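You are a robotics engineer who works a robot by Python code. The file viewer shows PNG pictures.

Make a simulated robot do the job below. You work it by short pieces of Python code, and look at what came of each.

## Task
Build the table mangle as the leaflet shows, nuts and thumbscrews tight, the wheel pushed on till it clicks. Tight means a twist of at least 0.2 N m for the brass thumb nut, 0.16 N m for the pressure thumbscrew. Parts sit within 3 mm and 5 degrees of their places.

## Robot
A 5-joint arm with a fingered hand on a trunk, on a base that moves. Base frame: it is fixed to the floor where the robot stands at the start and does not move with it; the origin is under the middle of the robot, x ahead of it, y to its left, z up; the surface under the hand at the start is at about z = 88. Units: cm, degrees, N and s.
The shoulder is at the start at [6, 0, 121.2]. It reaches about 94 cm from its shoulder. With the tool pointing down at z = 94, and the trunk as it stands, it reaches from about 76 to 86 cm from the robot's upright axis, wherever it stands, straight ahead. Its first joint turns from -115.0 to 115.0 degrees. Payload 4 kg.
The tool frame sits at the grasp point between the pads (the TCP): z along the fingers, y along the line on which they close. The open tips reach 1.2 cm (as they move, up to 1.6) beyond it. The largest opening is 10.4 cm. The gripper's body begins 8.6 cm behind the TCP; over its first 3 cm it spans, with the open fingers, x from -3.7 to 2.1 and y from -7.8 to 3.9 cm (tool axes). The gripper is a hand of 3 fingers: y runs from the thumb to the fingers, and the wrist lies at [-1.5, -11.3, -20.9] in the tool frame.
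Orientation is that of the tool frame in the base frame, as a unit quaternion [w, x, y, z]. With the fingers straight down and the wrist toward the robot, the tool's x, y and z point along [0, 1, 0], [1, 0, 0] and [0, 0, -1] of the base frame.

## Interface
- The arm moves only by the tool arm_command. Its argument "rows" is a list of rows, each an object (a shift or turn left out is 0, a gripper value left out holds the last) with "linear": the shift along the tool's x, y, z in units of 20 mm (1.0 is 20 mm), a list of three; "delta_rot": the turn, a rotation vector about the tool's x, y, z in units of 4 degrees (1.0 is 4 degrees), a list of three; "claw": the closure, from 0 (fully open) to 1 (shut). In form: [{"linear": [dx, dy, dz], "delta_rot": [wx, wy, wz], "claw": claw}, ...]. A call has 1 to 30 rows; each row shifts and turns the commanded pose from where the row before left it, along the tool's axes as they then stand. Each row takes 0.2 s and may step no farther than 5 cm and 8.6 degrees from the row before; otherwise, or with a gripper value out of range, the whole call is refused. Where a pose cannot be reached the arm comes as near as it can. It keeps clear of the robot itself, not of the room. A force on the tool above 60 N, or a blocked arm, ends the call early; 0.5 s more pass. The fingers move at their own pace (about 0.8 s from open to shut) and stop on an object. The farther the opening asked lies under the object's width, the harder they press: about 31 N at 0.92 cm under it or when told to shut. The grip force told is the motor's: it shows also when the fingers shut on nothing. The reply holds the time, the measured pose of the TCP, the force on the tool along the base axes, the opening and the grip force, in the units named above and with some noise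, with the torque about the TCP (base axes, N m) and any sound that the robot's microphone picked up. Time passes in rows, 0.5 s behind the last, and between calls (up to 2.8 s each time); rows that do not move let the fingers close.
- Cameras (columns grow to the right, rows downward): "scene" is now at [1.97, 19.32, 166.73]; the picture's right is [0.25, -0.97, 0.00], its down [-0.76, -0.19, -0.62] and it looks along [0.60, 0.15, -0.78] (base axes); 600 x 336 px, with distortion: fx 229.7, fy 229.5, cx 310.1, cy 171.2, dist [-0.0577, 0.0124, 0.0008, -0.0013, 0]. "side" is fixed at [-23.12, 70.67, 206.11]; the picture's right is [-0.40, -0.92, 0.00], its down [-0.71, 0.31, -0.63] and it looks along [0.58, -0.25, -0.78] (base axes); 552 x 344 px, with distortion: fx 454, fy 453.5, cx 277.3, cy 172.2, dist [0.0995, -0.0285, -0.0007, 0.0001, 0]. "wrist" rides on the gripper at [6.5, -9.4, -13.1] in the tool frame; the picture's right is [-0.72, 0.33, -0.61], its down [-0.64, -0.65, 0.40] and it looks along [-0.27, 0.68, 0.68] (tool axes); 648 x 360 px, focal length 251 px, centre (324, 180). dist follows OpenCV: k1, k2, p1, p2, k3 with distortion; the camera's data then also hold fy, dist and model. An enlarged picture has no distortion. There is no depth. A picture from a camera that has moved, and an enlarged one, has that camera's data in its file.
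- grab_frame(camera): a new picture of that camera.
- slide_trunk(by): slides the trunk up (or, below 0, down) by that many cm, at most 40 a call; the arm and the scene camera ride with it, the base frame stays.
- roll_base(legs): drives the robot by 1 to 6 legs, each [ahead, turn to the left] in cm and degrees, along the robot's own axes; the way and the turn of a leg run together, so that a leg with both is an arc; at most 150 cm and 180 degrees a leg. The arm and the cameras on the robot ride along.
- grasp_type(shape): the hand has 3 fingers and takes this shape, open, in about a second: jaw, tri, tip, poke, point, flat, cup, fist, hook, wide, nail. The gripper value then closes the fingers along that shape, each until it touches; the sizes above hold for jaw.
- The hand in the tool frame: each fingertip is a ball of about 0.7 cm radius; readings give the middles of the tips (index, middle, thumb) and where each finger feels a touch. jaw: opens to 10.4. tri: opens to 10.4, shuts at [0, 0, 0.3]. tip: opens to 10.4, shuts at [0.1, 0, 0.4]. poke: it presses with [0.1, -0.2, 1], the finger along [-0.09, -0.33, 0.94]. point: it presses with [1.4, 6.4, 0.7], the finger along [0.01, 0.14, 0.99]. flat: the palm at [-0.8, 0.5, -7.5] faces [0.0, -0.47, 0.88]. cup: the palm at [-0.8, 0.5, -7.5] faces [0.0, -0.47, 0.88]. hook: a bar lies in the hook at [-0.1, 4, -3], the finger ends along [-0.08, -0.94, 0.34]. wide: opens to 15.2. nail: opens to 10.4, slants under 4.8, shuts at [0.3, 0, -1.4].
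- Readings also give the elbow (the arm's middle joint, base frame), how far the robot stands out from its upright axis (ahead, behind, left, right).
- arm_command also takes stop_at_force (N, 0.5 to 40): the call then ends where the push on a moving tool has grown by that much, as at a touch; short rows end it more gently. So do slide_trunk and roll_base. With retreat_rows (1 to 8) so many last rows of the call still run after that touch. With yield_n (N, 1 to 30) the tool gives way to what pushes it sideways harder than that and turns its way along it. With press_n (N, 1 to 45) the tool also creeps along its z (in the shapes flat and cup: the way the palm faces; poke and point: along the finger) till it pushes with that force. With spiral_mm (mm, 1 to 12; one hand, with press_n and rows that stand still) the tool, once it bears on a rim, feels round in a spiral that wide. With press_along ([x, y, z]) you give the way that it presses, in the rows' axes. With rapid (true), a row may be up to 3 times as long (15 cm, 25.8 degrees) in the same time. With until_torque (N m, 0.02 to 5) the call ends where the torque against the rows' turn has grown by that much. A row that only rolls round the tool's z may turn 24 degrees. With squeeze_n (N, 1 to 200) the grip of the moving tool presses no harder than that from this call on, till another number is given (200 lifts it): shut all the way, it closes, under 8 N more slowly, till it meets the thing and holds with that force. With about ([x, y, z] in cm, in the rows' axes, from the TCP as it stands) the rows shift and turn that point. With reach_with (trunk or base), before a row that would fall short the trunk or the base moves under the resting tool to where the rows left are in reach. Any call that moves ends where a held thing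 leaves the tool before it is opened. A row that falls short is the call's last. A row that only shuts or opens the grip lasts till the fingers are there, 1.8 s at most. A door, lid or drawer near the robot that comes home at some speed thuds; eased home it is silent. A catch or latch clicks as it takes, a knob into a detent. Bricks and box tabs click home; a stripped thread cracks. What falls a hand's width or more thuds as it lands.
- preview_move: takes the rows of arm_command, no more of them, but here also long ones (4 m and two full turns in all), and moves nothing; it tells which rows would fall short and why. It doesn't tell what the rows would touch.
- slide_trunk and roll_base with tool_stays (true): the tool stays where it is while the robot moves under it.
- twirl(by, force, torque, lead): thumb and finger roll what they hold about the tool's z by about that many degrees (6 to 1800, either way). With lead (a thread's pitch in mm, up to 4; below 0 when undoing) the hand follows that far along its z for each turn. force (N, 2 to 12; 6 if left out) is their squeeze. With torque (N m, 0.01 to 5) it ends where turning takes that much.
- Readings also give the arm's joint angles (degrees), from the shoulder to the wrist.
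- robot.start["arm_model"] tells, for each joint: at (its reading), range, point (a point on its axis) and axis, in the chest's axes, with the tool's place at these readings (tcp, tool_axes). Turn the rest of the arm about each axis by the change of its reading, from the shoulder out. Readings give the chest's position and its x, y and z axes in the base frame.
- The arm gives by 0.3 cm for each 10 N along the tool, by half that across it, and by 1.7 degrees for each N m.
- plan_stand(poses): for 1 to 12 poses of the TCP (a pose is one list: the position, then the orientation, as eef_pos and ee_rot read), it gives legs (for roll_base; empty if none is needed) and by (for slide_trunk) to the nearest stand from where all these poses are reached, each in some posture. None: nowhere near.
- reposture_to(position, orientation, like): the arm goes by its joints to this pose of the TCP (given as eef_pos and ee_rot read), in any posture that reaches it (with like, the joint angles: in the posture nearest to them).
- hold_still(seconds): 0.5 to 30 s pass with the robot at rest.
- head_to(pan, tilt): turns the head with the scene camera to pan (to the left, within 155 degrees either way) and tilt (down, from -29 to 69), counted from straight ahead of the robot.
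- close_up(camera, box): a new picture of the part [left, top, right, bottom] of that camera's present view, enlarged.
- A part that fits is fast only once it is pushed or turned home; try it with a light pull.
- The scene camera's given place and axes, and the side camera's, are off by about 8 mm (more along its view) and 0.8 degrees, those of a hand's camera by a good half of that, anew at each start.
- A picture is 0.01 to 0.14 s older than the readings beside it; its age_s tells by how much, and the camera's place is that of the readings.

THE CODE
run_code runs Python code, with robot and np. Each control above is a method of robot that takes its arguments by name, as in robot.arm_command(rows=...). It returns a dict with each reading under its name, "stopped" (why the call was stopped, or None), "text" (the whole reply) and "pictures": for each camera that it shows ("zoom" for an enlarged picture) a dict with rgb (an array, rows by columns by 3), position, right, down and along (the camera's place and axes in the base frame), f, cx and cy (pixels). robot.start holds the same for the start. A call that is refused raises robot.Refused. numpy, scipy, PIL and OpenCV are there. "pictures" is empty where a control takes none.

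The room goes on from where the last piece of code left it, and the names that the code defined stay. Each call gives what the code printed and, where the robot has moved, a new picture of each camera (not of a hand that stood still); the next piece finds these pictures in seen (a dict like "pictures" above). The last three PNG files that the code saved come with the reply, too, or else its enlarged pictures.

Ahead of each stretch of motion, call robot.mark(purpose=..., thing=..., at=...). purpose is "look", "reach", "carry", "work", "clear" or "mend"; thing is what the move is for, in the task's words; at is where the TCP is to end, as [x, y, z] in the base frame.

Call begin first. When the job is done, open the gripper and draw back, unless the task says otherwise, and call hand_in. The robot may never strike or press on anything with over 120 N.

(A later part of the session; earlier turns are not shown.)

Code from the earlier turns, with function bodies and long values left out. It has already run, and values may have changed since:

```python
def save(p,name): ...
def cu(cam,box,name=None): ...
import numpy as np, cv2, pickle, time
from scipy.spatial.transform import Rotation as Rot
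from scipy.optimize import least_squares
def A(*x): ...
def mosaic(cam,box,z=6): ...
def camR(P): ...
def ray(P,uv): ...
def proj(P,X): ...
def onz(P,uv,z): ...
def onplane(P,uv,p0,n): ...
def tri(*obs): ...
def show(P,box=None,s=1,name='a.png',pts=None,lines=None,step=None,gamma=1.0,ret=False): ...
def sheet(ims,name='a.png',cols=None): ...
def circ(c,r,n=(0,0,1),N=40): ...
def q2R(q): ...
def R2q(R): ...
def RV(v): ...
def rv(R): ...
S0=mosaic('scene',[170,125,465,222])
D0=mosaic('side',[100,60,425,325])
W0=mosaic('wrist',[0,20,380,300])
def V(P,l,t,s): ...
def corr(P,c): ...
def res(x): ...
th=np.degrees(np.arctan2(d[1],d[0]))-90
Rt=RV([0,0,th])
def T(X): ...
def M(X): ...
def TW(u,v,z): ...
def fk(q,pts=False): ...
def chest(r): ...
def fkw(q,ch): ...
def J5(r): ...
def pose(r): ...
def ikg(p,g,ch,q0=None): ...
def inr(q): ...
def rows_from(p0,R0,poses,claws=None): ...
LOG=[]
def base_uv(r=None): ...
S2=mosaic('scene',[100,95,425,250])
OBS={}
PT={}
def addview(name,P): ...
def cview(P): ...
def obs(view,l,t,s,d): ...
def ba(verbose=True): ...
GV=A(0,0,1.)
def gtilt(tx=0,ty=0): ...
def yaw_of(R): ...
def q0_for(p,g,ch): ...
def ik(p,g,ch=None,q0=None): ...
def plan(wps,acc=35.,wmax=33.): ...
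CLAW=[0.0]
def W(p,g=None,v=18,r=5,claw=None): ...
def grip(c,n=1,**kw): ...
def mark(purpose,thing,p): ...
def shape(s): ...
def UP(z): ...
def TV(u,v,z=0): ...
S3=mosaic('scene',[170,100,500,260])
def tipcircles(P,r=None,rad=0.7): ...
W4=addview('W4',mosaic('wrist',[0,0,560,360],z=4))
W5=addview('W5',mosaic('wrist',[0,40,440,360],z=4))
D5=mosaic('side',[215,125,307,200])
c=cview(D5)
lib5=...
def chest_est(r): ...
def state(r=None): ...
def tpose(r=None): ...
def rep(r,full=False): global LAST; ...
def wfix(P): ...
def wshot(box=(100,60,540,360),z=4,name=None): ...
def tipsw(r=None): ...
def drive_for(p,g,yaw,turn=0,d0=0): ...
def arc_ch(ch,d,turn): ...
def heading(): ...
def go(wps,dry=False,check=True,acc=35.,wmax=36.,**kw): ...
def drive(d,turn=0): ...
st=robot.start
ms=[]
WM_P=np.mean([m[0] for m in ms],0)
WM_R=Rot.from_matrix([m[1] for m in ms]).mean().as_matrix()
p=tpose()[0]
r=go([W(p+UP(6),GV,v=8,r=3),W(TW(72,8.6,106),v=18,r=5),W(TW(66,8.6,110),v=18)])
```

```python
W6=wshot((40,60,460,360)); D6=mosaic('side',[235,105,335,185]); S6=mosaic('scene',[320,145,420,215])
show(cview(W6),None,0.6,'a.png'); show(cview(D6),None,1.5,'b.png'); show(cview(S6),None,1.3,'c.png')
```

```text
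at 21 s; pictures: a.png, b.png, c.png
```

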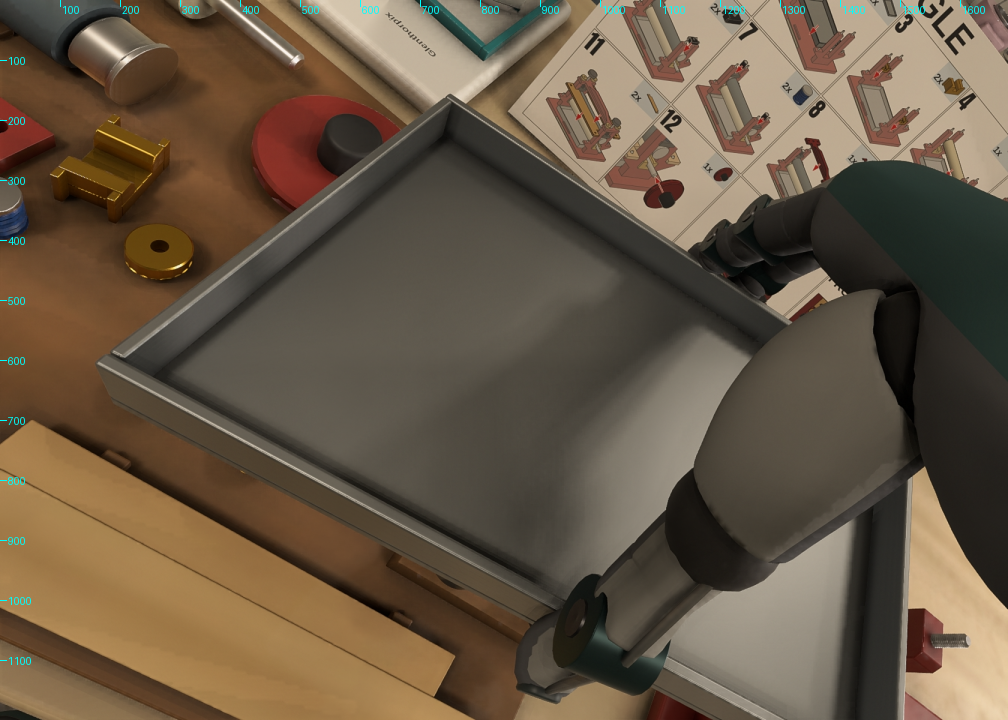

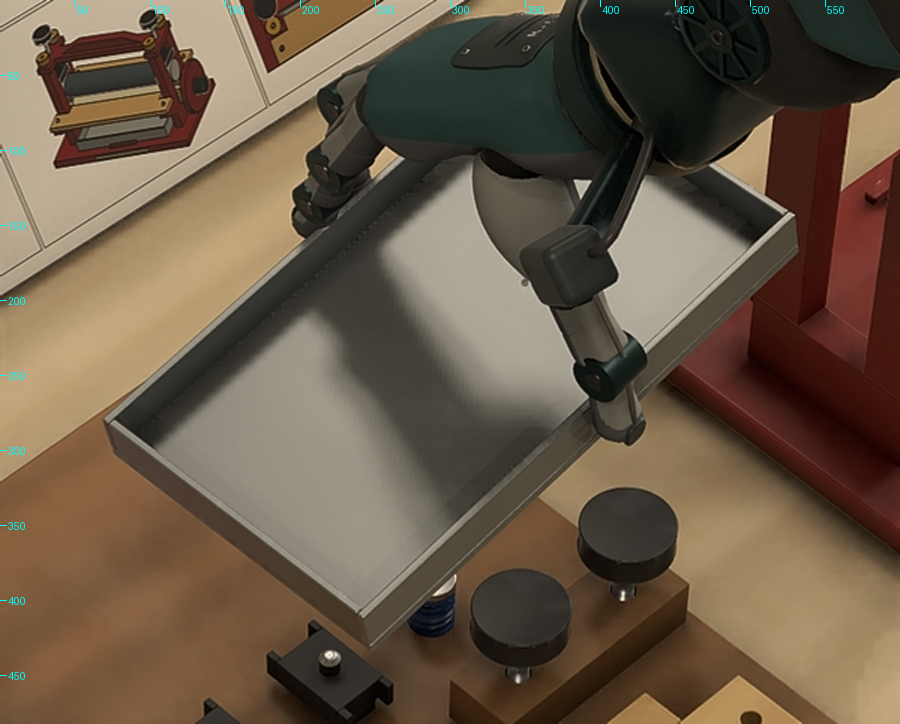

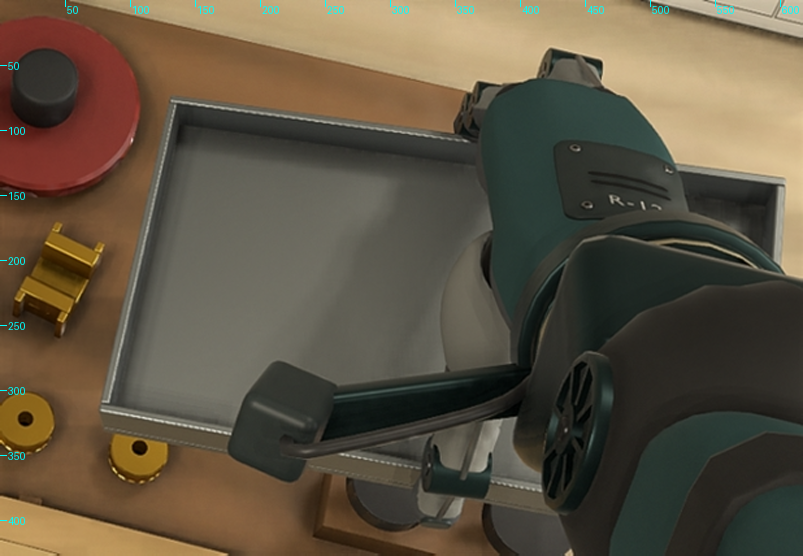

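```python
lib6=r'''
def fitpose(model,ob,x0,prior=None,verbose=True):
    """model: name->xyz (part frame); ob: list of (cam,l,t,s,{name:(u,v)}); x=[u,v,z,rx,ry,rz] in table axes"""
    def PR(x): return Rt@x[:3],Rt@RV(x[3:6])
    def f(x):
        p,R=PR(x); r=[]
        for P,l,t,s,d in ob:
            for k,(u,v) in d.items():
                X=p+R@A(model[k]); dist=np.linalg.norm(X-P['position'])
                r+=list((proj(P,X)-A(l+(u+.5)/s,t+(v+.5)/s))*dist/P['f']/(0.03 if P['cam']=='wrist' else 0.08))
        if prior is not None: r+=list((x-A(x0))/A(prior))
        return A(r)
    s=least_squares(f,A(x0)); 
    if verbose: print('pose',s.x.round(2),'res',s.fun.round(1))
    return PR(s.x)
def inhand(p,R,r=None):
    P,Rr=tpose(r); return Rr.T@(p-P),Rr.T@R
'''
open('/workdir/lib6.py','w').write(lib6); exec(lib6)
TRAY={'LF':(5.95,10,0),'LN':(-5.95,10,0),'RF':(5.95,-10,0),'RN':(-5.95,-10,0)}
pT,RT_=fitpose(TRAY,[(cview(W6),0,0,.6,{'LF':(449,94),'LN':(96,362)}),(cview(D6),0,0,1.5,{'LF':(104,421),'LN':(361,616),'RN':(795,214)}),(cview(S6),0,0,1.3,{'LF':(171,97),'LN':(101,408),'RF':(786,178)})],[66,9,110,0,0,0])
print(T(pT-tpose()[0]))
pT5,RT5=fitpose(TRAY,[(cview(W5),0,0,.65,{'LF':(622,96),'LN':(192,384)}),(cview(D5),0,0,1.6,{'LF':(63,392),'LN':(288,582),'RN':(708,272)})],[79,9,90,0,0,0])
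print(T(pT5-tpose(W5['r'])[0]))
```

```text
pose [ 65.84   9.5  109.89 -10.14   2.64   0.98] res [ 1.7 -0.2 -0.2  0.  -0.3  1.6  0.8  0.3 -1.1 -0.6 -0.8  0.6 -0.5  0.9 -0.8  0.4]
[0.02 0.87 0.06]
pose [79.53  9.46 90.17  0.2   0.85  0.42] res [ 0.1  0.   0.  -0.1 -0.9  0.2  0.9  0.3  0.3  0. ]
[-0.04  0.88  0.44]
at 21 s; pictures: none, as the robot has not moved
```

```python
def mframe():
    c=np.mean([PT[k] for k in ('sLF','sLN','sRF','sRN')],0); d=(PT['sLF']+PT['sLN']-PT['sRF']-PT['sRN'])/2
    y=np.degrees(np.arctan2(d[1],d[0]))-90; c=c.copy(); zt=c[2]; c[2]=0; return c,RV([0,0,y]),y-th,zt
MC,MR,MYAW,ZS=mframe(); print(T(MC),MYAW,ZS)
def MW(u,v,z): return MC+MR@A(u,v,z)
def M(X): return (MR.T@(A(X)-MC)).round(2)
r=go([W(TW(66,8.6,112.5),GV,v=10)],squeeze_n=20)
d=drive_for(MW(0,-0.7,92),GV,MYAW-1.0,d0=33); print(d)
r=drive(d[0],0)
print(drive_for(MW(0,-0.7,92),GV,MYAW-1.0))
```

```text
[ 65.86 -24.08   0.  ] -1.0853175228751013 106.0511957958485
t=22.3 tcp=[ 66.04   8.61 112.64] F=[0.4, -0.8, -2.8] T=[-0.01, 0.0, -0.01] w=11.24 g=19.6 q=[-89.9   5.8 126.5  10.3  -0.2] stop=None
   | touch: [[0.61, 5.82, -0.41], [-1.1, 5.75, 0.27], [0.02, -6.13, -0.91]]
   err [0.04 0.01 0.14] yaw 0.14 g [ 0.002 -0.007  1.   ]
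(31.7, array([-87.8,  36.5, 128.8, -22.3,  -0. ]), np.float64(0.0), array([ 18.7 , -18.57, 121.2 ]))
t=24.7 tcp=[ 65.95 -23.57 112.62] F=[-0.1, -0.1, -2.8] T=[0.01, 0.01, -0.01] w=11.24 g=20.0 q=[-89.9   5.9 126.4  10.3  -0.2] stop=None
   | touch: [[0.62, 5.75, -0.38], [-1.13, 5.82, 0.19], [0.03, -6.08, -0.96]]
   base [ 18.53 -18.9  121.2 ] -90.1
(-0.35, array([-88. ,  36.6, 128.5, -22.1,  -0. ]), np.float64(0.0), array([ 18.53, -18.55, 121.2 ]))
at 25 s; pictures: scene, wrist, side
```

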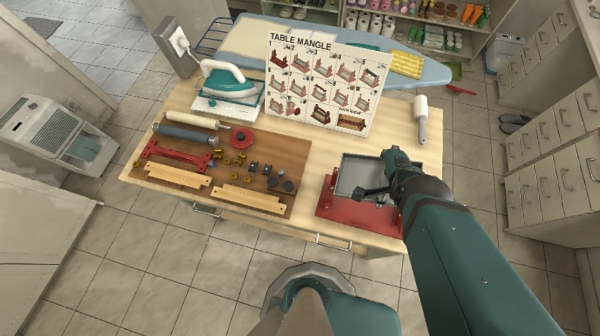

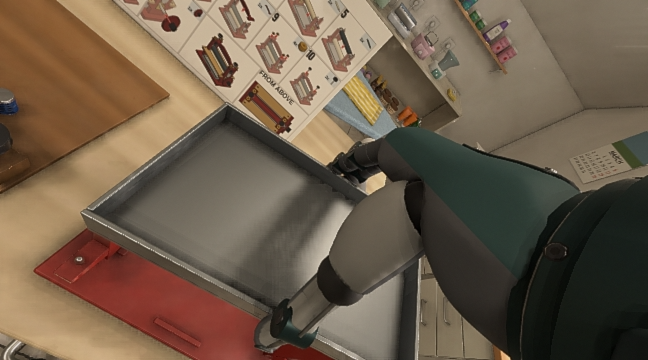

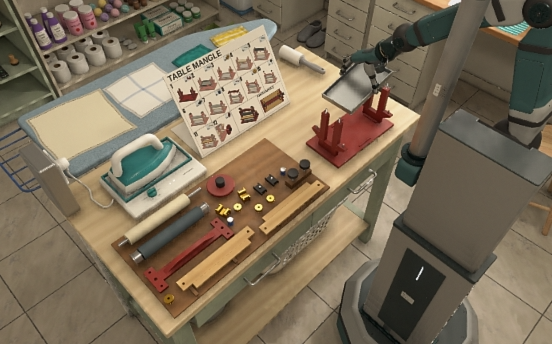

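```python
r=go([W(MW(0,-0.6,109),GV,v=10,r=2),W(MW(0,-0.55,94.2),GV,v=9)])
W7=wshot((0,60,460,360)); D7=mosaic('side',[300,95,400,170]); S7=mosaic('scene',[305,165,405,235])
show(cview(W7),None,0.6,'a.png',pts=list(PT.values())); show(cview(D7),None,1.7,'b.png',pts=list(PT.values())); show(cview(S7),None,1.5,'c.png',pts=list(PT.values()))
```

```text
t=27.5 tcp=[ 65.94 -24.61  94.13] F=[-0.8, -0.3, -3.9] T=[-0.06, -0.04, 0.04] w=11.23 g=20.1 q=[-88.6  32.9 129.4 -19.5  -0.2] stop=None
   | touch: [[0.69, 5.78, -0.44], [-1.07, 5.81, 0.17], [0.01, -6.05, -0.75]]
   err [ 0.08  0.02 -0.07] yaw -1.35 g [ 0.002 -0.003  1.   ]
at 27 s; pictures: scene, wrist, side, a.png, b.png, c.png
```

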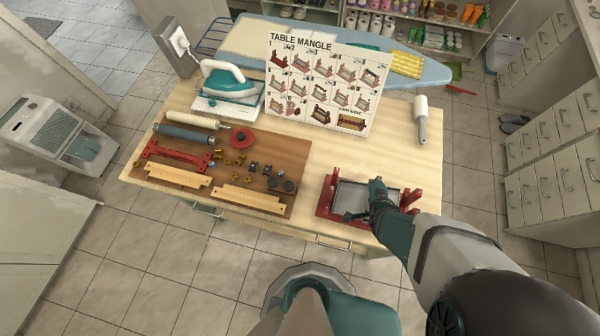

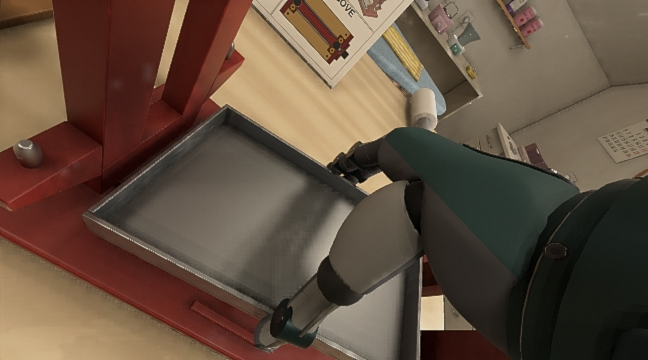

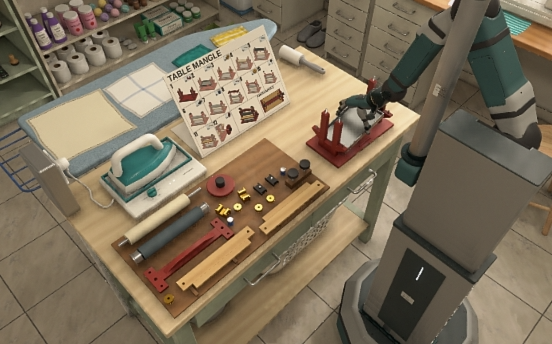

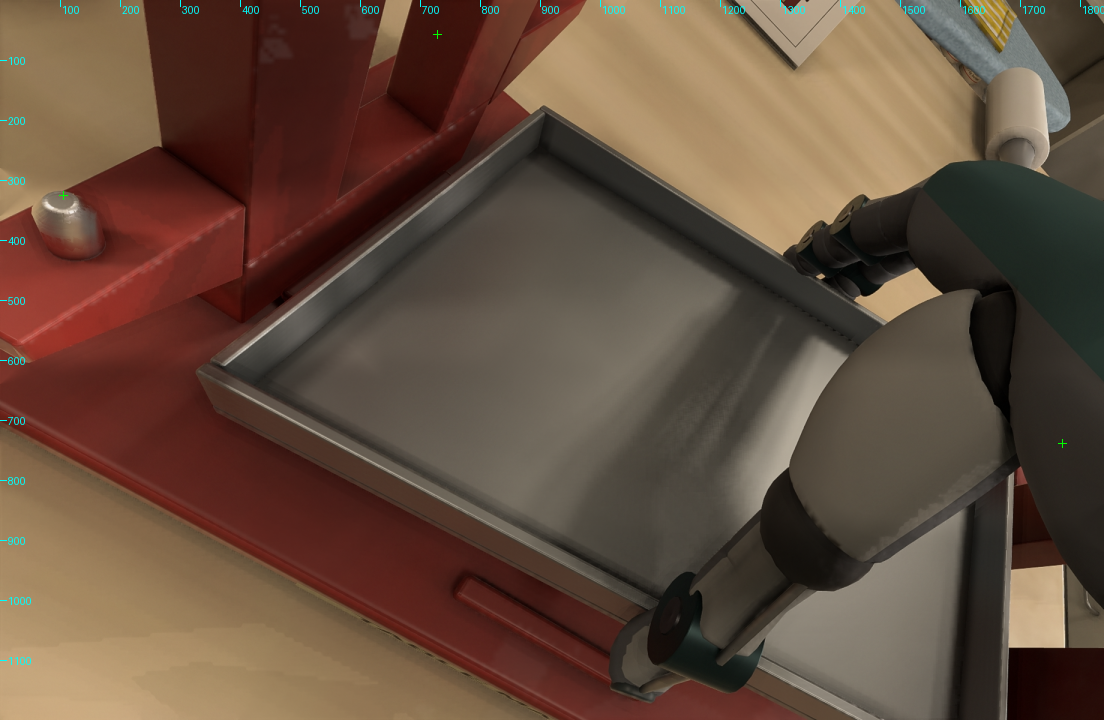

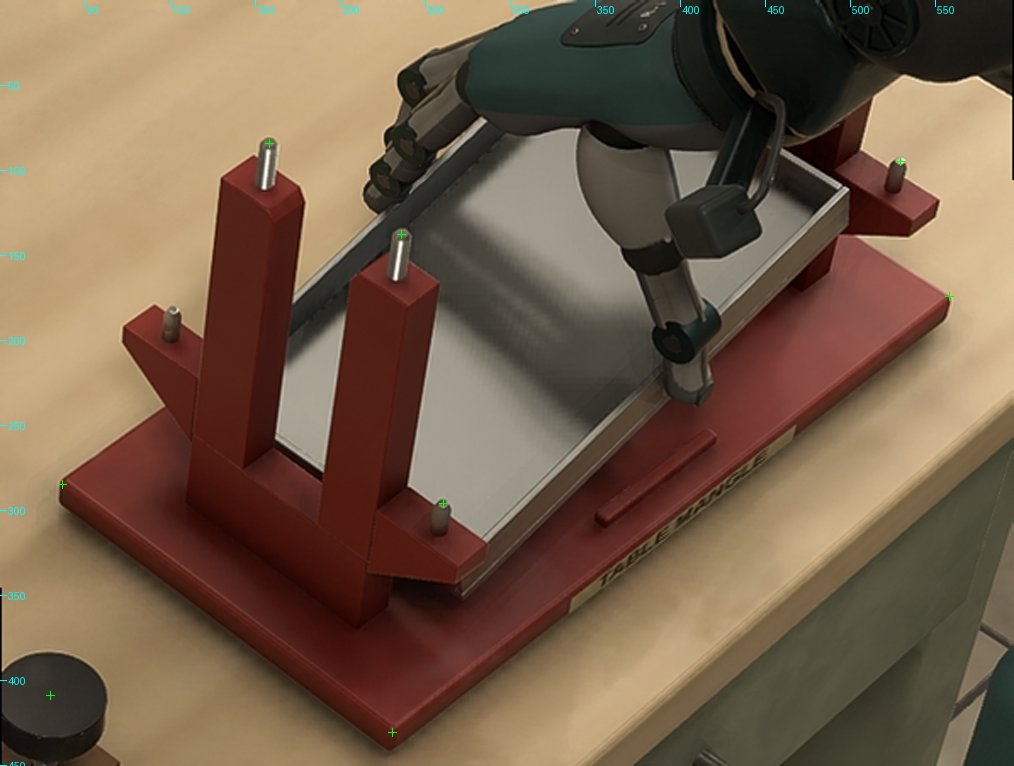

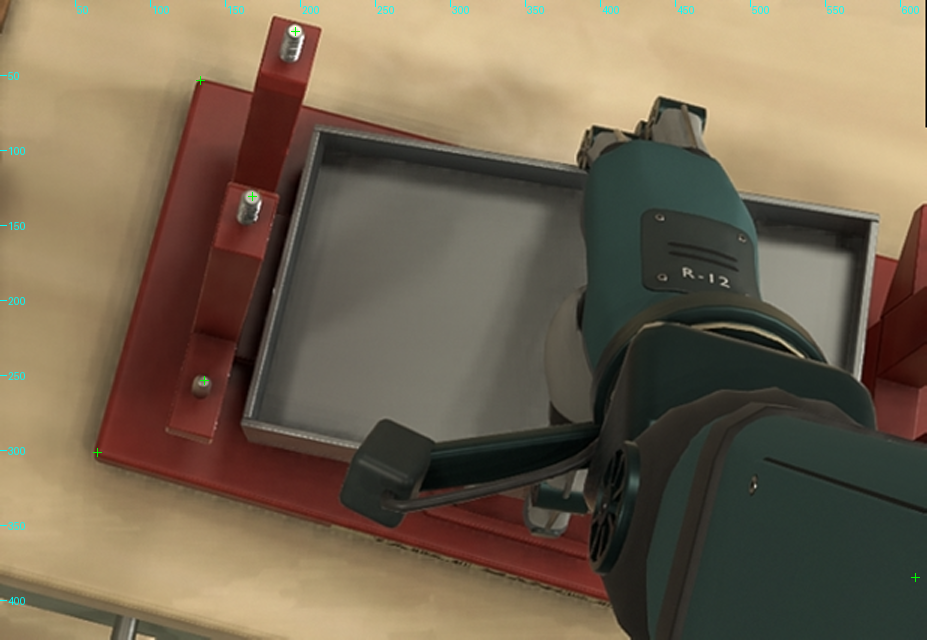

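```python
addview('W7',W7); W7['sig']=(0.06,0.06); addview('S7',S7)
obs('W7',0,0,.6,{'dLN':(60,201)})
obs('S7',0,0,1.5,{'sLF':(295,31),'sLN':(251,197),'dLN':(203,381)})
obs('W5',0,0,.65,{'p1':(113,738)}); obs('W6',0,0,.6,{}) 
addview('W6',W6); W6['sig']=(0.06,0.06); obs('W6',0,0,.6,{'n2':(159.5,246),'sLN':(968,640)})
ba(); MC,MR,MYAW,ZS=mframe(); print(T(MC),MYAW,ZS)
pT,RT_=fitpose(TRAY,[(cview(W7),0,0,.6,{'LF':(544,105),'LN':(196,369)}),(cview(D7),0,0,1.7,{'RN':(848,188)}),(cview(S7),0,0,1.5,{'LF':(316,125),'LN':(242,422),'RF':(879,214)})],[66,-24,94,-10,0,0])
for k,v in TRAY.items(): print(k,M(pT+RT_@(A(v)-UP(1.9))))
```

```text
cost 219.3 n 402
scene [ 0.368  0.596  0.503 -0.777  0.072  0.067]
side [-0.22   0.518 -0.017  0.267  0.46   0.115]
wrist [ 0.069 -0.135 -0.491 -0.392  0.336  0.301]
  S0 [-0.009 -0.007 -0.018 -0.008  0.005 -0.014] rms 0.59 max baLN 2.2
  D0 [ 0.    -0.    -0.     0.001  0.    -0.   ] rms 0.58 max matRN 1.8
  W0 [-0.011 -0.009  0.002  0.01  -0.011 -0.049] rms 3.14 max trRN 11.9
  S2 [ 0.012  0.02   0.02  -0.004 -0.005  0.011] rms 0.7 max trRN 3.9
  D2 [-0.     0.     0.    -0.001 -0.     0.   ] rms 0.51 max dLN 0.8
  W4 [ 0.02   0.013  0.018  0.012  0.005 -0.022] rms 2.93 max trLF 5.0
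  W5 [-0.014 -0.016 -0.006  0.002 -0.004  0.005] rms 0.41 max p1 0.4
  W7 [ 0.036 -0.055  0.035  0.007  0.011  0.009] rms 0.89 max dLN 0.9
  S7 [ 0.006  0.     0.002 -0.003  0.002  0.005] rms 0.4 max sLN 0.5
  W6 [-0.024  0.068 -0.069 -0.051  0.013  0.078] rms 111.2 max sLN 218.7
[ 65.71 -24.15   0.  ] -1.1283825116357349 105.96282280682367
pose [ 65.71 -23.7   94.12 -14.01   1.12  -1.17] res [-2.  -0.4  1.1 -0.5  2.4 -0.2  0.3 -0.5 -0.6  0.4  1.3  0.8]
LF [ 5.9   9.68 89.75]
LN [-6.    9.71 89.95]
RF [ 5.92 -9.73 94.6 ]
RN [-5.97 -9.69 94.8 ]
at 27 s; pictures: none, as the robot has not moved
```

```python
OBS['sLF']['W6']=OBS['sLN'].pop('W6'); ba(); MC,MR,MYAW,ZS=mframe(); print(T(MC),MYAW,ZS)
p=M(tpose()[0]); print(p)
pT,RT_=fitpose(TRAY,[(cview(W7),0,0,.6,{'LF':(544,105),'LN':(196,369)}),(cview(D7),0,0,1.7,{'RN':(848,188)}),(cview(S7),0,0,1.5,{'LF':(316,125),'LN':(242,422),'RF':(879,214)})],[66,-24,94,-10,0,0])
c=M(pT); print(c)
du=p[0]-c[0]; dv=p[1]-c[1]
r=go([W(MW(du,dv+0.72,93.3),GV,v=3,r=0.4),W(MW(du,dv+0.28,92.05),GV,v=3,r=0.4),W(MW(du,dv-0.02,90.6),GV,v=2.5)],stop_at_force=10)
```

```text
cost 35.6 n 402
scene [ 0.539  0.72   0.641 -0.627  0.067  0.076]
side [0.012 0.504 0.036 0.31  0.356 0.188]
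wrist [ 0.176 -0.206 -0.199 -0.218  0.237 -0.125]
  S0 [-0.014 -0.004 -0.013 -0.02  -0.02  -0.003] rms 0.59 max baLN 2.6
  D0 [ 0.    -0.    -0.     0.001  0.    -0.   ] rms 0.52 max matRN 1.7
  W0 [-0.01   0.011  0.002 -0.022 -0.001 -0.019] rms 2.43 max trRN 6.7
  S2 [0.015 0.022 0.017 0.006 0.01  0.007] rms 0.72 max trRN 4.3
  D2 [-0.     0.     0.    -0.001 -0.     0.   ] rms 0.39 max sRN 0.6
  W4 [ 0.014  0.016  0.003  0.003  0.004 -0.014] rms 1.87 max trLF 2.6
  W5 [-0.02  -0.004 -0.02  -0.001 -0.008  0.003] rms 0.39 max p1 0.4
  W7 [ 0.021 -0.019  0.022  0.002  0.007  0.004] rms 0.4 max dLN 0.4
  S7 [ 0.011 -0.002  0.001  0.001  0.012 -0.002] rms 0.16 max sLN 0.3
  W6 [ 0.01  -0.023 -0.003  0.008  0.01   0.02 ] rms 1.41 max n2 2.1
[ 65.83 -24.29   0.  ] -1.1291591707012572 105.89914485312542
[ 0.11 -0.32 94.13]
pose [ 65.94 -23.87  93.93 -13.13   1.49  -0.75] res [-0.7 -0.1  0.5 -0.3  1.1 -0.1 -0.4 -0.4 -0.1  0.5  0.5  0.3]
[ 0.1   0.42 93.93]
t=29.9 tcp=[ 65.88 -24.66  91.04] F=[0.9, -8.0, -1.1] T=[0.19, -0.17, 0.17] w=11.28 g=20.5 q=[-88.5  38.3 128.5 -24.3   0.2] stop=stopped in row 8: the force on the tool changed by as much as was asked; the commanded pose now lies on the row's line, as far along as the tool got
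   | touch: [[0.49, 5.86, -0.47], [-1.12, 5.89, 0.25], [-0.23, -6.11, -0.73]]
   | stopped in row 8: the force on the tool changed by as much as was asked; the commanded pose now lies on the row's line, as far along as the tool got
   err [0.05 0.39 0.44] yaw -1.78 g [-0.003 -0.009  1.   ]
at 30 s; pictures: scene, wrist, side
```

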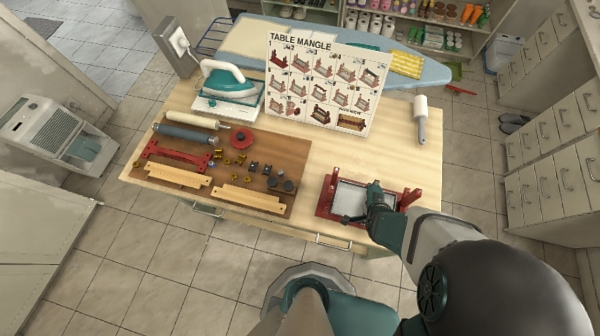

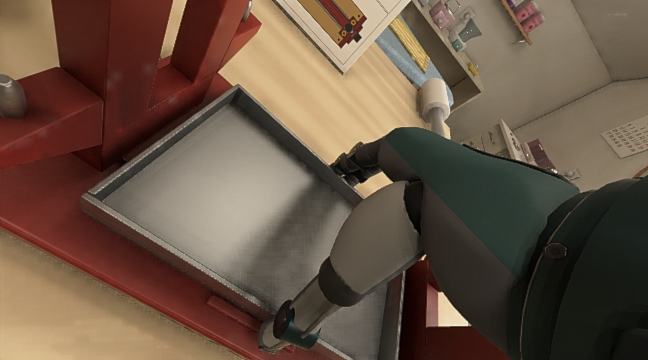

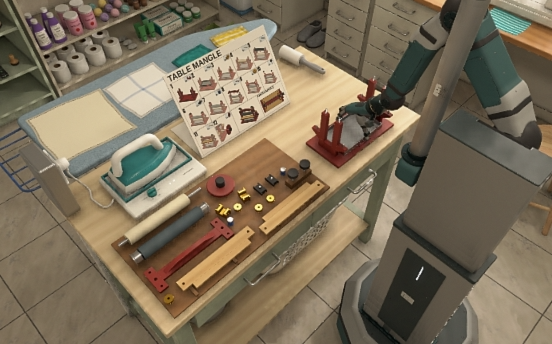

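```python
print(LAST['eef_pos'],M(LAST['eef_pos']),M(LOG[-2]['eef_pos']),M(tpose()[0]))
W8=wshot((0,60,460,360)); D8=mosaic('side',[300,105,400,170]); S8=mosaic('scene',[305,165,405,235])
show(cview(W8),None,0.6,'a.png',pts=list(PT.values())); show(cview(D8),None,1.7,'b.png',pts=list(PT.values())); show(cview(S8),None,1.5,'c.png',pts=list(PT.values()))
```

```text
[70.29, -0.4, 91.0] [ 0.04 -0.26 91.  ] [ 0.2  -0.35 94.13] [ 0.05 -0.37 91.04]
at 30 s; pictures: a.png, b.png, c.png
```

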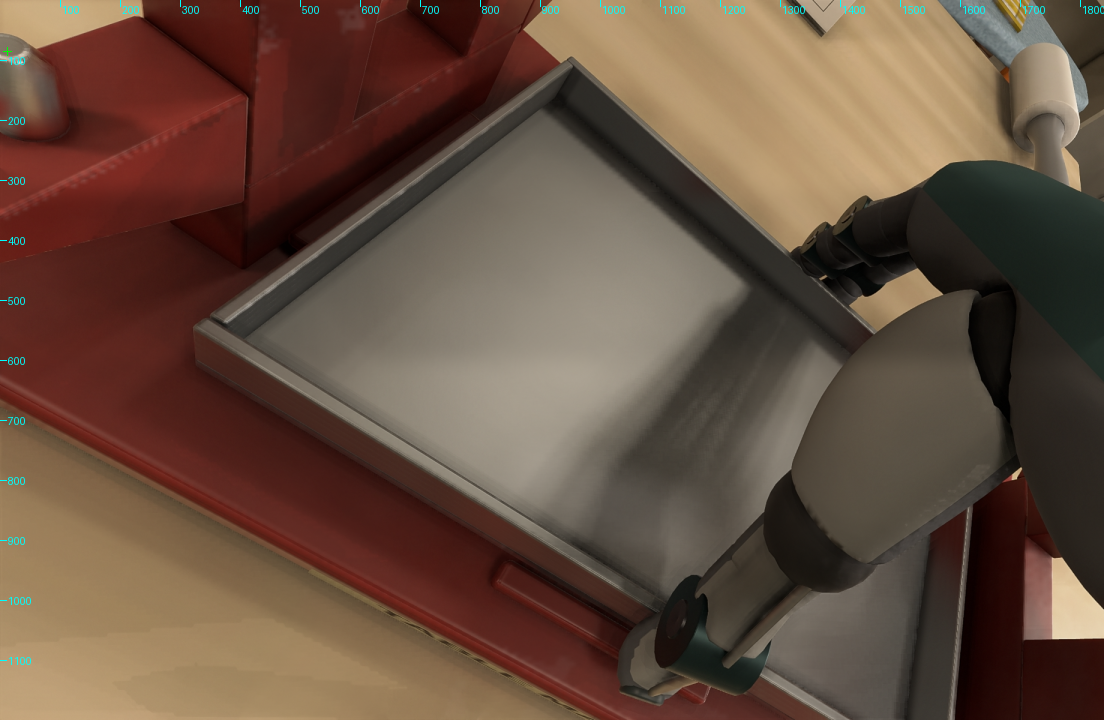

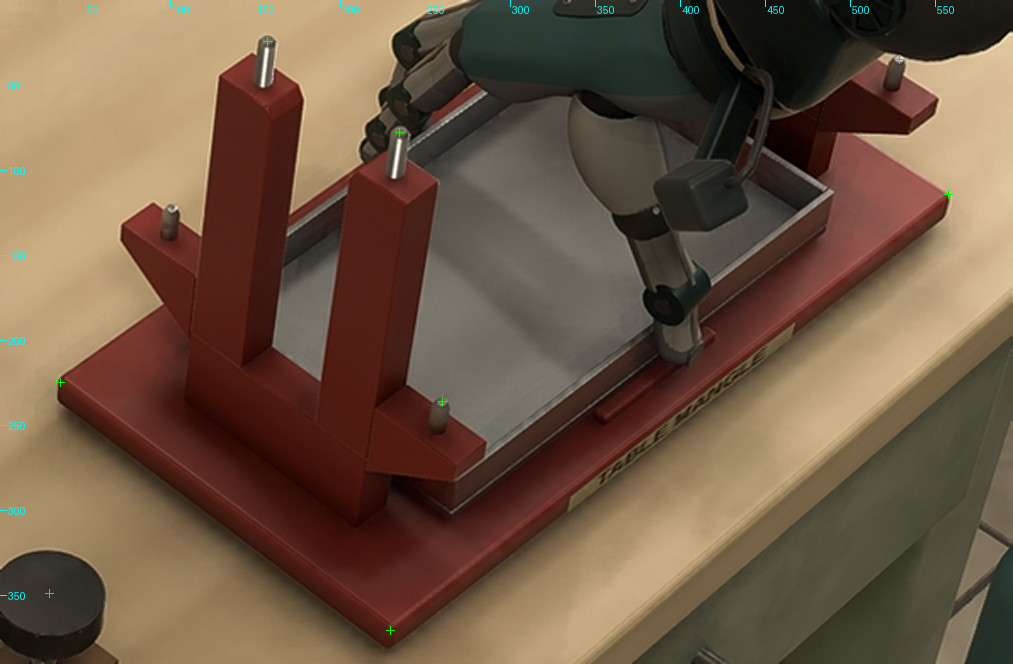

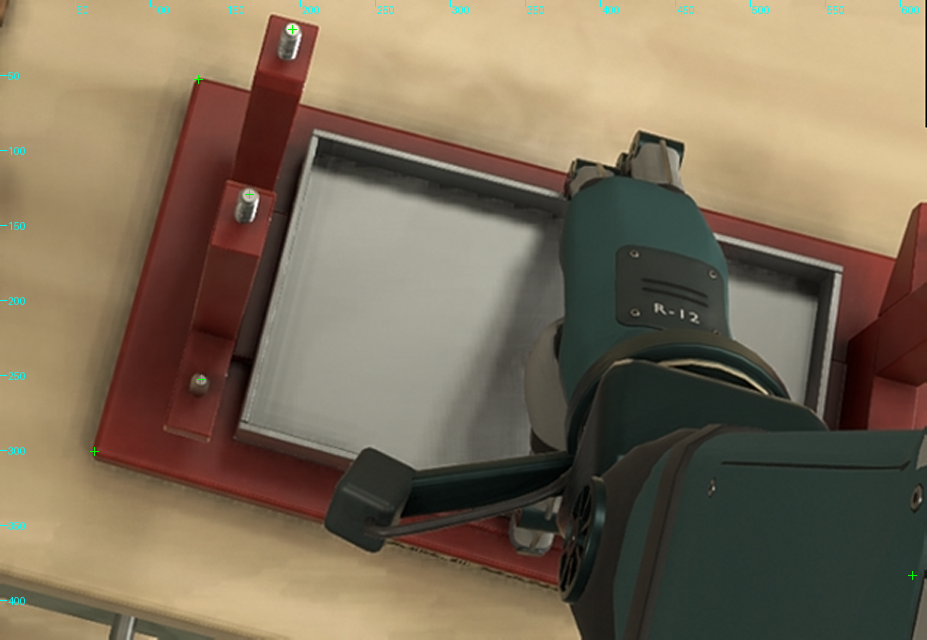

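```python
def cmdtips():
    pr=robot.preview_move(rows=[{'linear':[0,0,0]}]); t=A(pr['fingertips at the last pose, as now bent (base frame)']); return T((t-tipsw()).mean(0))
print('cmd-actual',cmdtips())
p=tpose()[0]
r=go([W(p+MR@A(0,-0.22,-0.35),GV,v=1.5)],stop_at_force=10)
print('cmd-actual',cmdtips(),M(tpose()[0]))
```

```text
cmd-actual [-0.06 -0.26  0.04]
t=30.8 tcp=[ 65.92 -24.75  91.02] F=[1.1, -4.6, 3.6] T=[0.32, -0.35, 0.34] w=11.28 g=20.1 q=[-88.4  38.3 128.2 -23.6  -0.2] stop=None
   | touch: [[0.58, 5.95, -0.57], [-1.1, 5.87, 0.17], [-0.13, -6.11, -0.83]]
   err [0.05 0.13 0.34] yaw -1.53 g [ 0.002 -0.002  1.   ]
cmd-actual [-0.12 -0.35 -0.33] [ 0.1  -0.46 91.02]
at 31 s; pictures: scene, wrist, side
```

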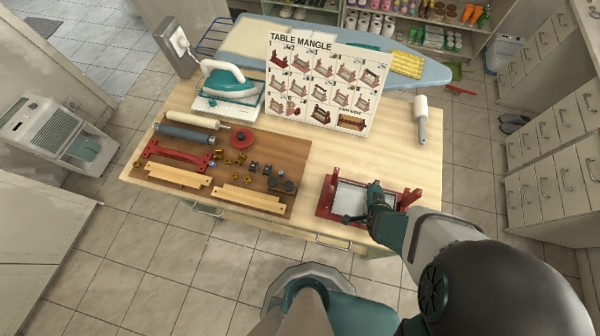

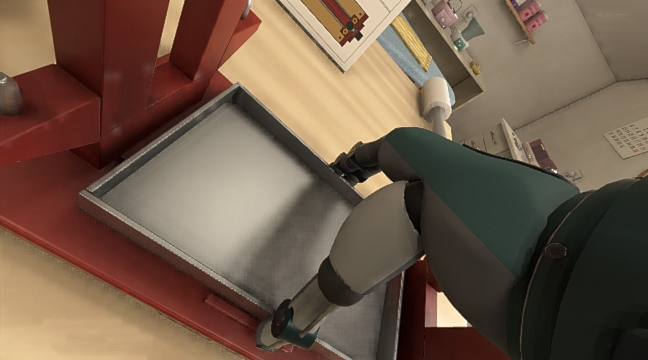

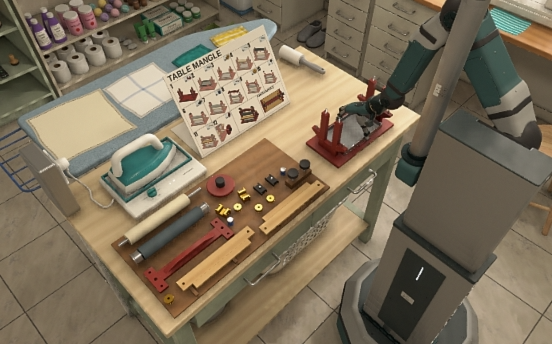

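```python
mark('clear','drip tray',MW(-1,0,111))
r=grip(0.12)
p=tpose()[0]
r=go([W(p+UP(6),GV,v=10,r=3),W(MW(-1,0,111),GV,v=18)])
print('cmd-actual',cmdtips())
W9=wshot((0,100,460,360)); D9=mosaic('side',[300,105,400,170]); S9=mosaic('scene',[305,165,425,235])
show(cview(W9),None,0.6,'a.png',pts=list(PT.values())); show(cview(D9),None,1.7,'b.png',pts=list(PT.values())); show(cview(S9),None,1.4,'c.png',pts=list(PT.values()))
```

```text
t=32.4 tcp=[ 66.   -24.77  91.04] F=[0.29, -3.9, -0.12] T=[-0.02, 0.03, 0.01] w=13.35 g=0.0 q=[-88.4  38.3 128.1 -23.6  -0.2] stop=None
t=34.6 tcp=[ 64.95 -24.68 110.68] F=[-0.7, 0.3, -0.5] T=[-0.01, -0.02, 0.01] w=13.34 g=0.2 q=[-88.5   6.9 128.5   8.7   0. ] stop=None
   err [ 0.12 -0.41 -0.32] yaw -1.61 g [-0.     0.019  1.   ]
cmd-actual [-0.04  0.09  0.05]
at 35 s; pictures: scene, wrist, side, a.png, b.png, c.png
```

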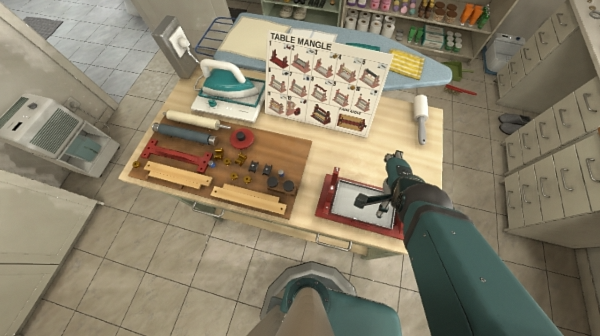

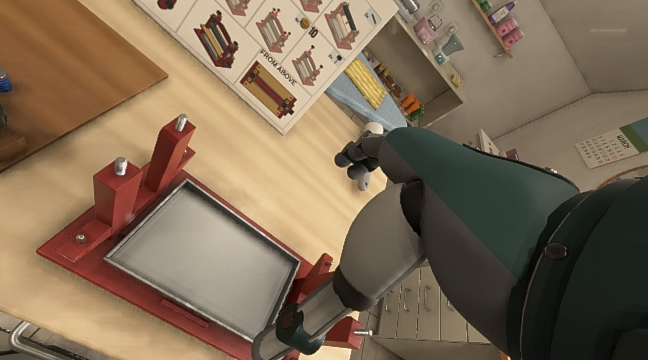

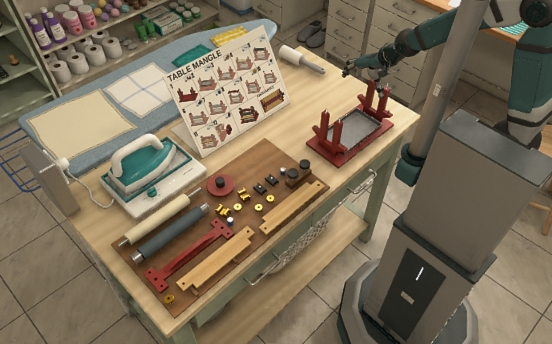

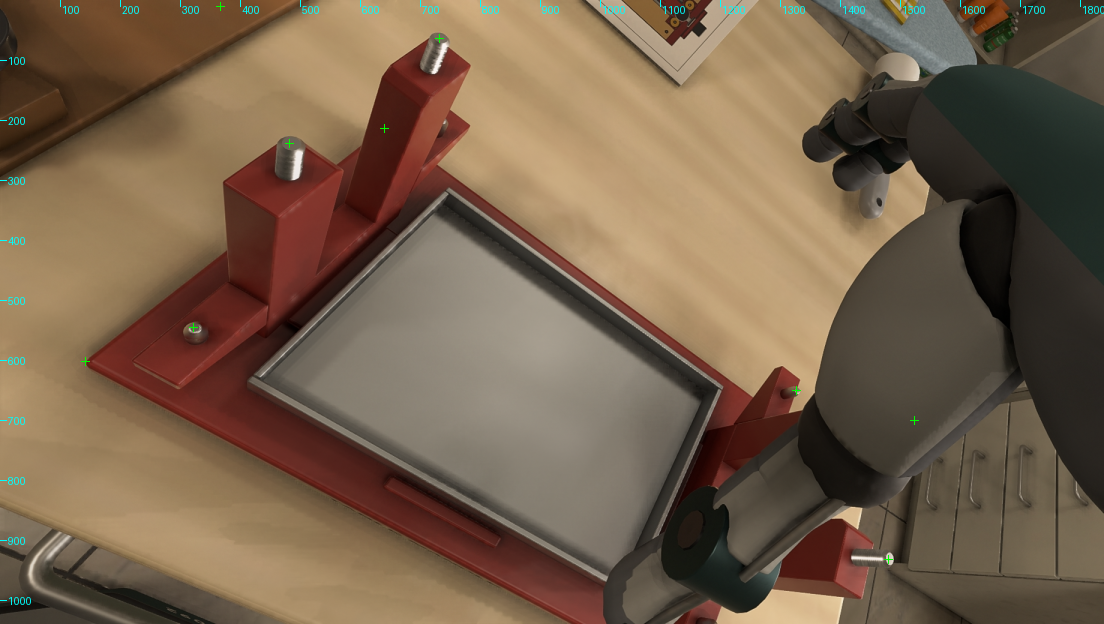

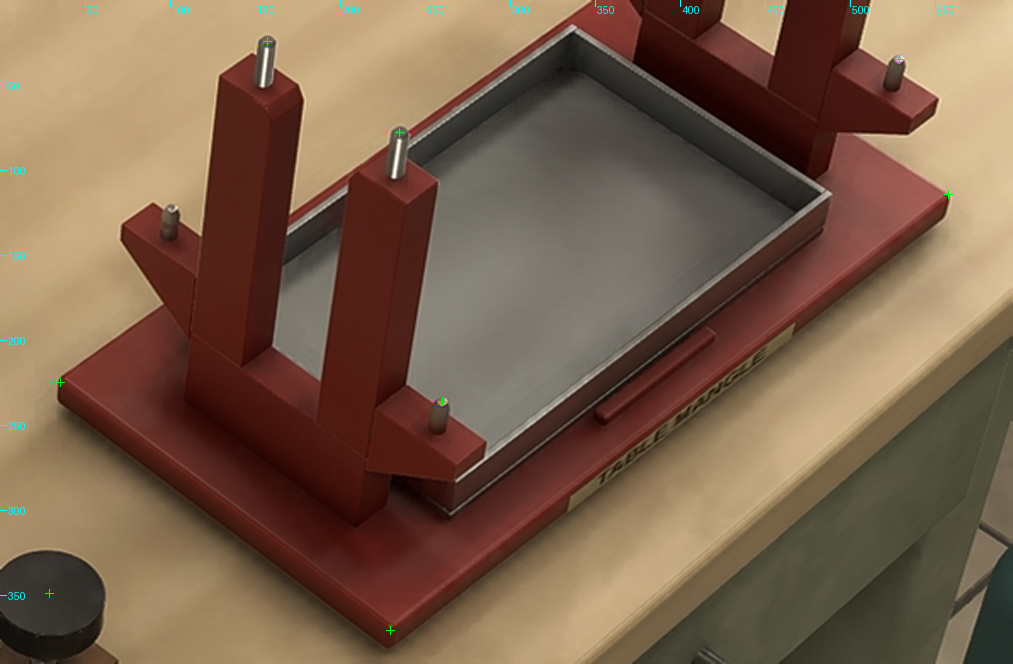

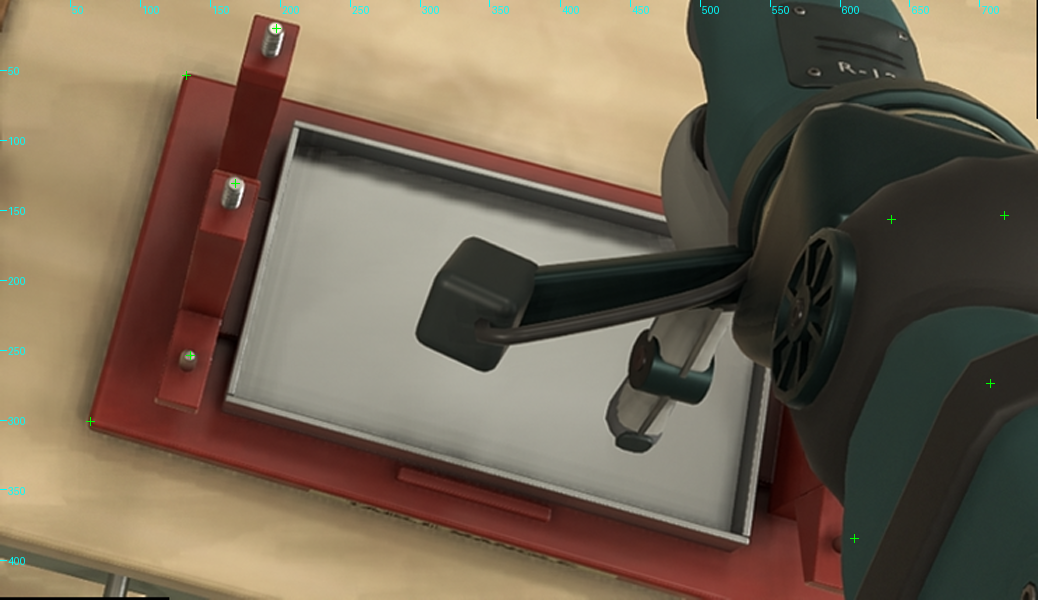

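```python
addview('W9',W9); W9['sig']=(0.06,0.06)
obs('W9',0,0,.6,{'sLF':(439,39),'sLN':(290,144),'dLN':(194,327),'sRN':(889,558),'dRF':(797,390)})
ba(); MC,MR,MYAW,ZS=mframe(); print(T(MC),MYAW,ZS)
pT,RT_=fitpose(TRAY,[(cview(W9),0,0,.6,{'LF':(448,188),'LN':(247,380),'RF':(723,386)}),(cview(D9),0,0,1.7,{'RN':(832,194),'RF':(573,25)}),(cview(S9),0,0,1.4,{'LF':(295,121),'LN':(226,397),'RN':(750,540)})],[66,-24,91,0,0,0])
print(M(pT))
def cmdpose(n=4,L=120.):
    rng=np.random.default_rng(0); src=[];dst=[]; tips=A(LAST['fingertips'])
    for i in range(n):
        d=A([[1,1,1],[1,-1,-1],[-1,1,-1],[-1,-1,1]][i%4])*L/3**.5+rng.uniform(-1,1,3)
        pr=robot.preview_move(rows=[{'linear':[float(x) for x in d/2]}])
        t=A(pr['fingertips at the last pose, as now bent (base frame)']); src+=list(tips+d); dst+=list(t)
    src,dst=A(src),A(dst); R=Rot.align_vectors(dst-dst.mean(0),src-src.mean(0))[0].as_matrix(); p=dst.mean(0)-R@src.mean(0)
    return p,R,np.abs(dst-(src@R.T+p)).max()
t0=time.time()
for L in (10,40):
    p,R,e=cmdpose(4,L); P,R0=tpose(); print(T(p-P),Rt.T@rv(R@R0.T),e,time.time()-t0)
print(T(pose(LAST)[0]-P),Rt.T@rv(pose(LAST)[1]@R0.T))
```

```text
cost 36.3 n 418
scene [ 0.538  0.726  0.641 -0.612  0.06   0.061]
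side [0.038 0.545 0.033 0.327 0.339 0.182]
wrist [ 0.192 -0.226 -0.201 -0.24   0.204 -0.088]
  S0 [-0.013 -0.001 -0.014 -0.024 -0.022 -0.001] rms 0.59 max baLN 2.6
  D0 [ 0.    -0.    -0.     0.001  0.    -0.   ] rms 0.52 max matRN 1.7
  W0 [-0.01   0.01   0.003 -0.017  0.002 -0.024] rms 2.48 max trRN 6.9
  S2 [0.014 0.018 0.016 0.007 0.013 0.003] rms 0.72 max trRN 4.3
  D2 [-0.     0.     0.    -0.001 -0.     0.   ] rms 0.4 max sRN 0.6
  W4 [ 0.014  0.016  0.004  0.004  0.003 -0.015] rms 1.94 max trLF 2.8
  W5 [-0.021 -0.004 -0.022 -0.002 -0.009  0.003] rms 0.43 max p1 0.4
  W7 [ 0.022 -0.018  0.023  0.002  0.007  0.004] rms 0.41 max dLN 0.4
  S7 [ 0.012 -0.002  0.003  0.003  0.011 -0.001] rms 0.22 max sLN 0.3
  W6 [ 0.012 -0.025  0.001  0.01   0.01   0.016] rms 1.09 max n2 1.8
  W9 [-0.001  0.    -0.007 -0.008 -0.005  0.012] rms 1.0 max sLF 1.3
[ 65.85 -24.28   0.  ] -1.0902801094953816 105.89938633193616
pose [ 65.96 -24.19  90.85  -0.31  -0.1   -0.93] res [-1.3 -0.8  1.1 -0.4 -0.2  0.3  0.2 -0.5  0.4 -0.4  0.1  0.   0.2  1.3 -0.2  1.5]
[ 0.11  0.09 90.85]
[-0.04  0.07  0.02] [-0.017 -0.26   0.122] 0.11092248959590734 1.7964556217193604
[-0.05  0.07  0.02] [ 0.02  -0.234 -0.049] 0.08743841665796026 3.7430920600891113
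[0.02 0.1  0.05] [-0.008 -0.119 -0.024]
at 35 s; pictures: scene, wrist, side
```

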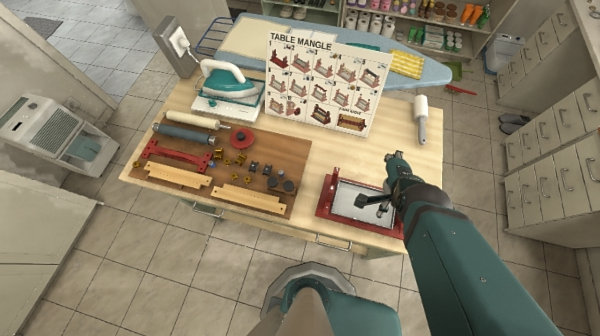

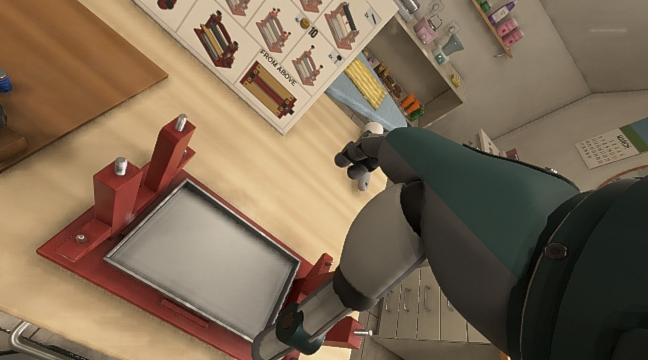

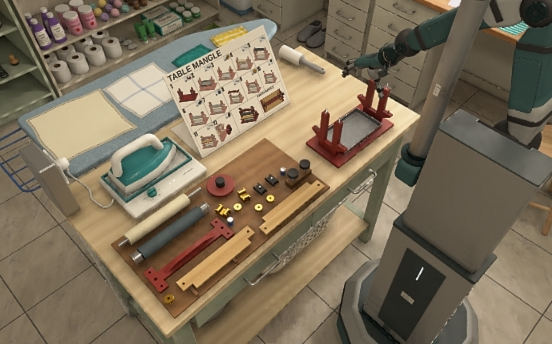

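```python
def crop(P,X,rad,size=400,**kw):
    c=cview(P); u,v=proj(c,X); h=rad*c['f']/np.linalg.norm((A(X)-c['position'])@camR(c)[:,2]); box=[int(u-h),int(v-h),int(u+h),int(v+h)]
    s=size/(2*h); s=round(s,2); print(P.get('name'),'box',max(box[0],0),max(box[1],0),'s',s)
    return show(c,box,s,ret=True,**kw)
g1=TW(70.3,30.5,89.5); g2=TW(71.5,22,89.5)
sheet([crop(P,g1,3.3,500,gamma=.8) for P in (S3,D0,S2,W6)],'a.png',2)
sheet([crop(P,g2,3.3,500,gamma=.8) for P in (S3,D0,S2,S0)],'b.png',2)
```

```text
S3 box 763 423 s 4.42
D0 box 675 849 s 3.9
S2 box 595 303 s 4.64
W6 box 48 174 s 2.13
S3 box 909 439 s 4.4
D0 box 786 745 s 4.02
S2 box 731 318 s 4.62
S0 box 652 208 s 5.42
at 35 s; pictures: a.png, b.png
```

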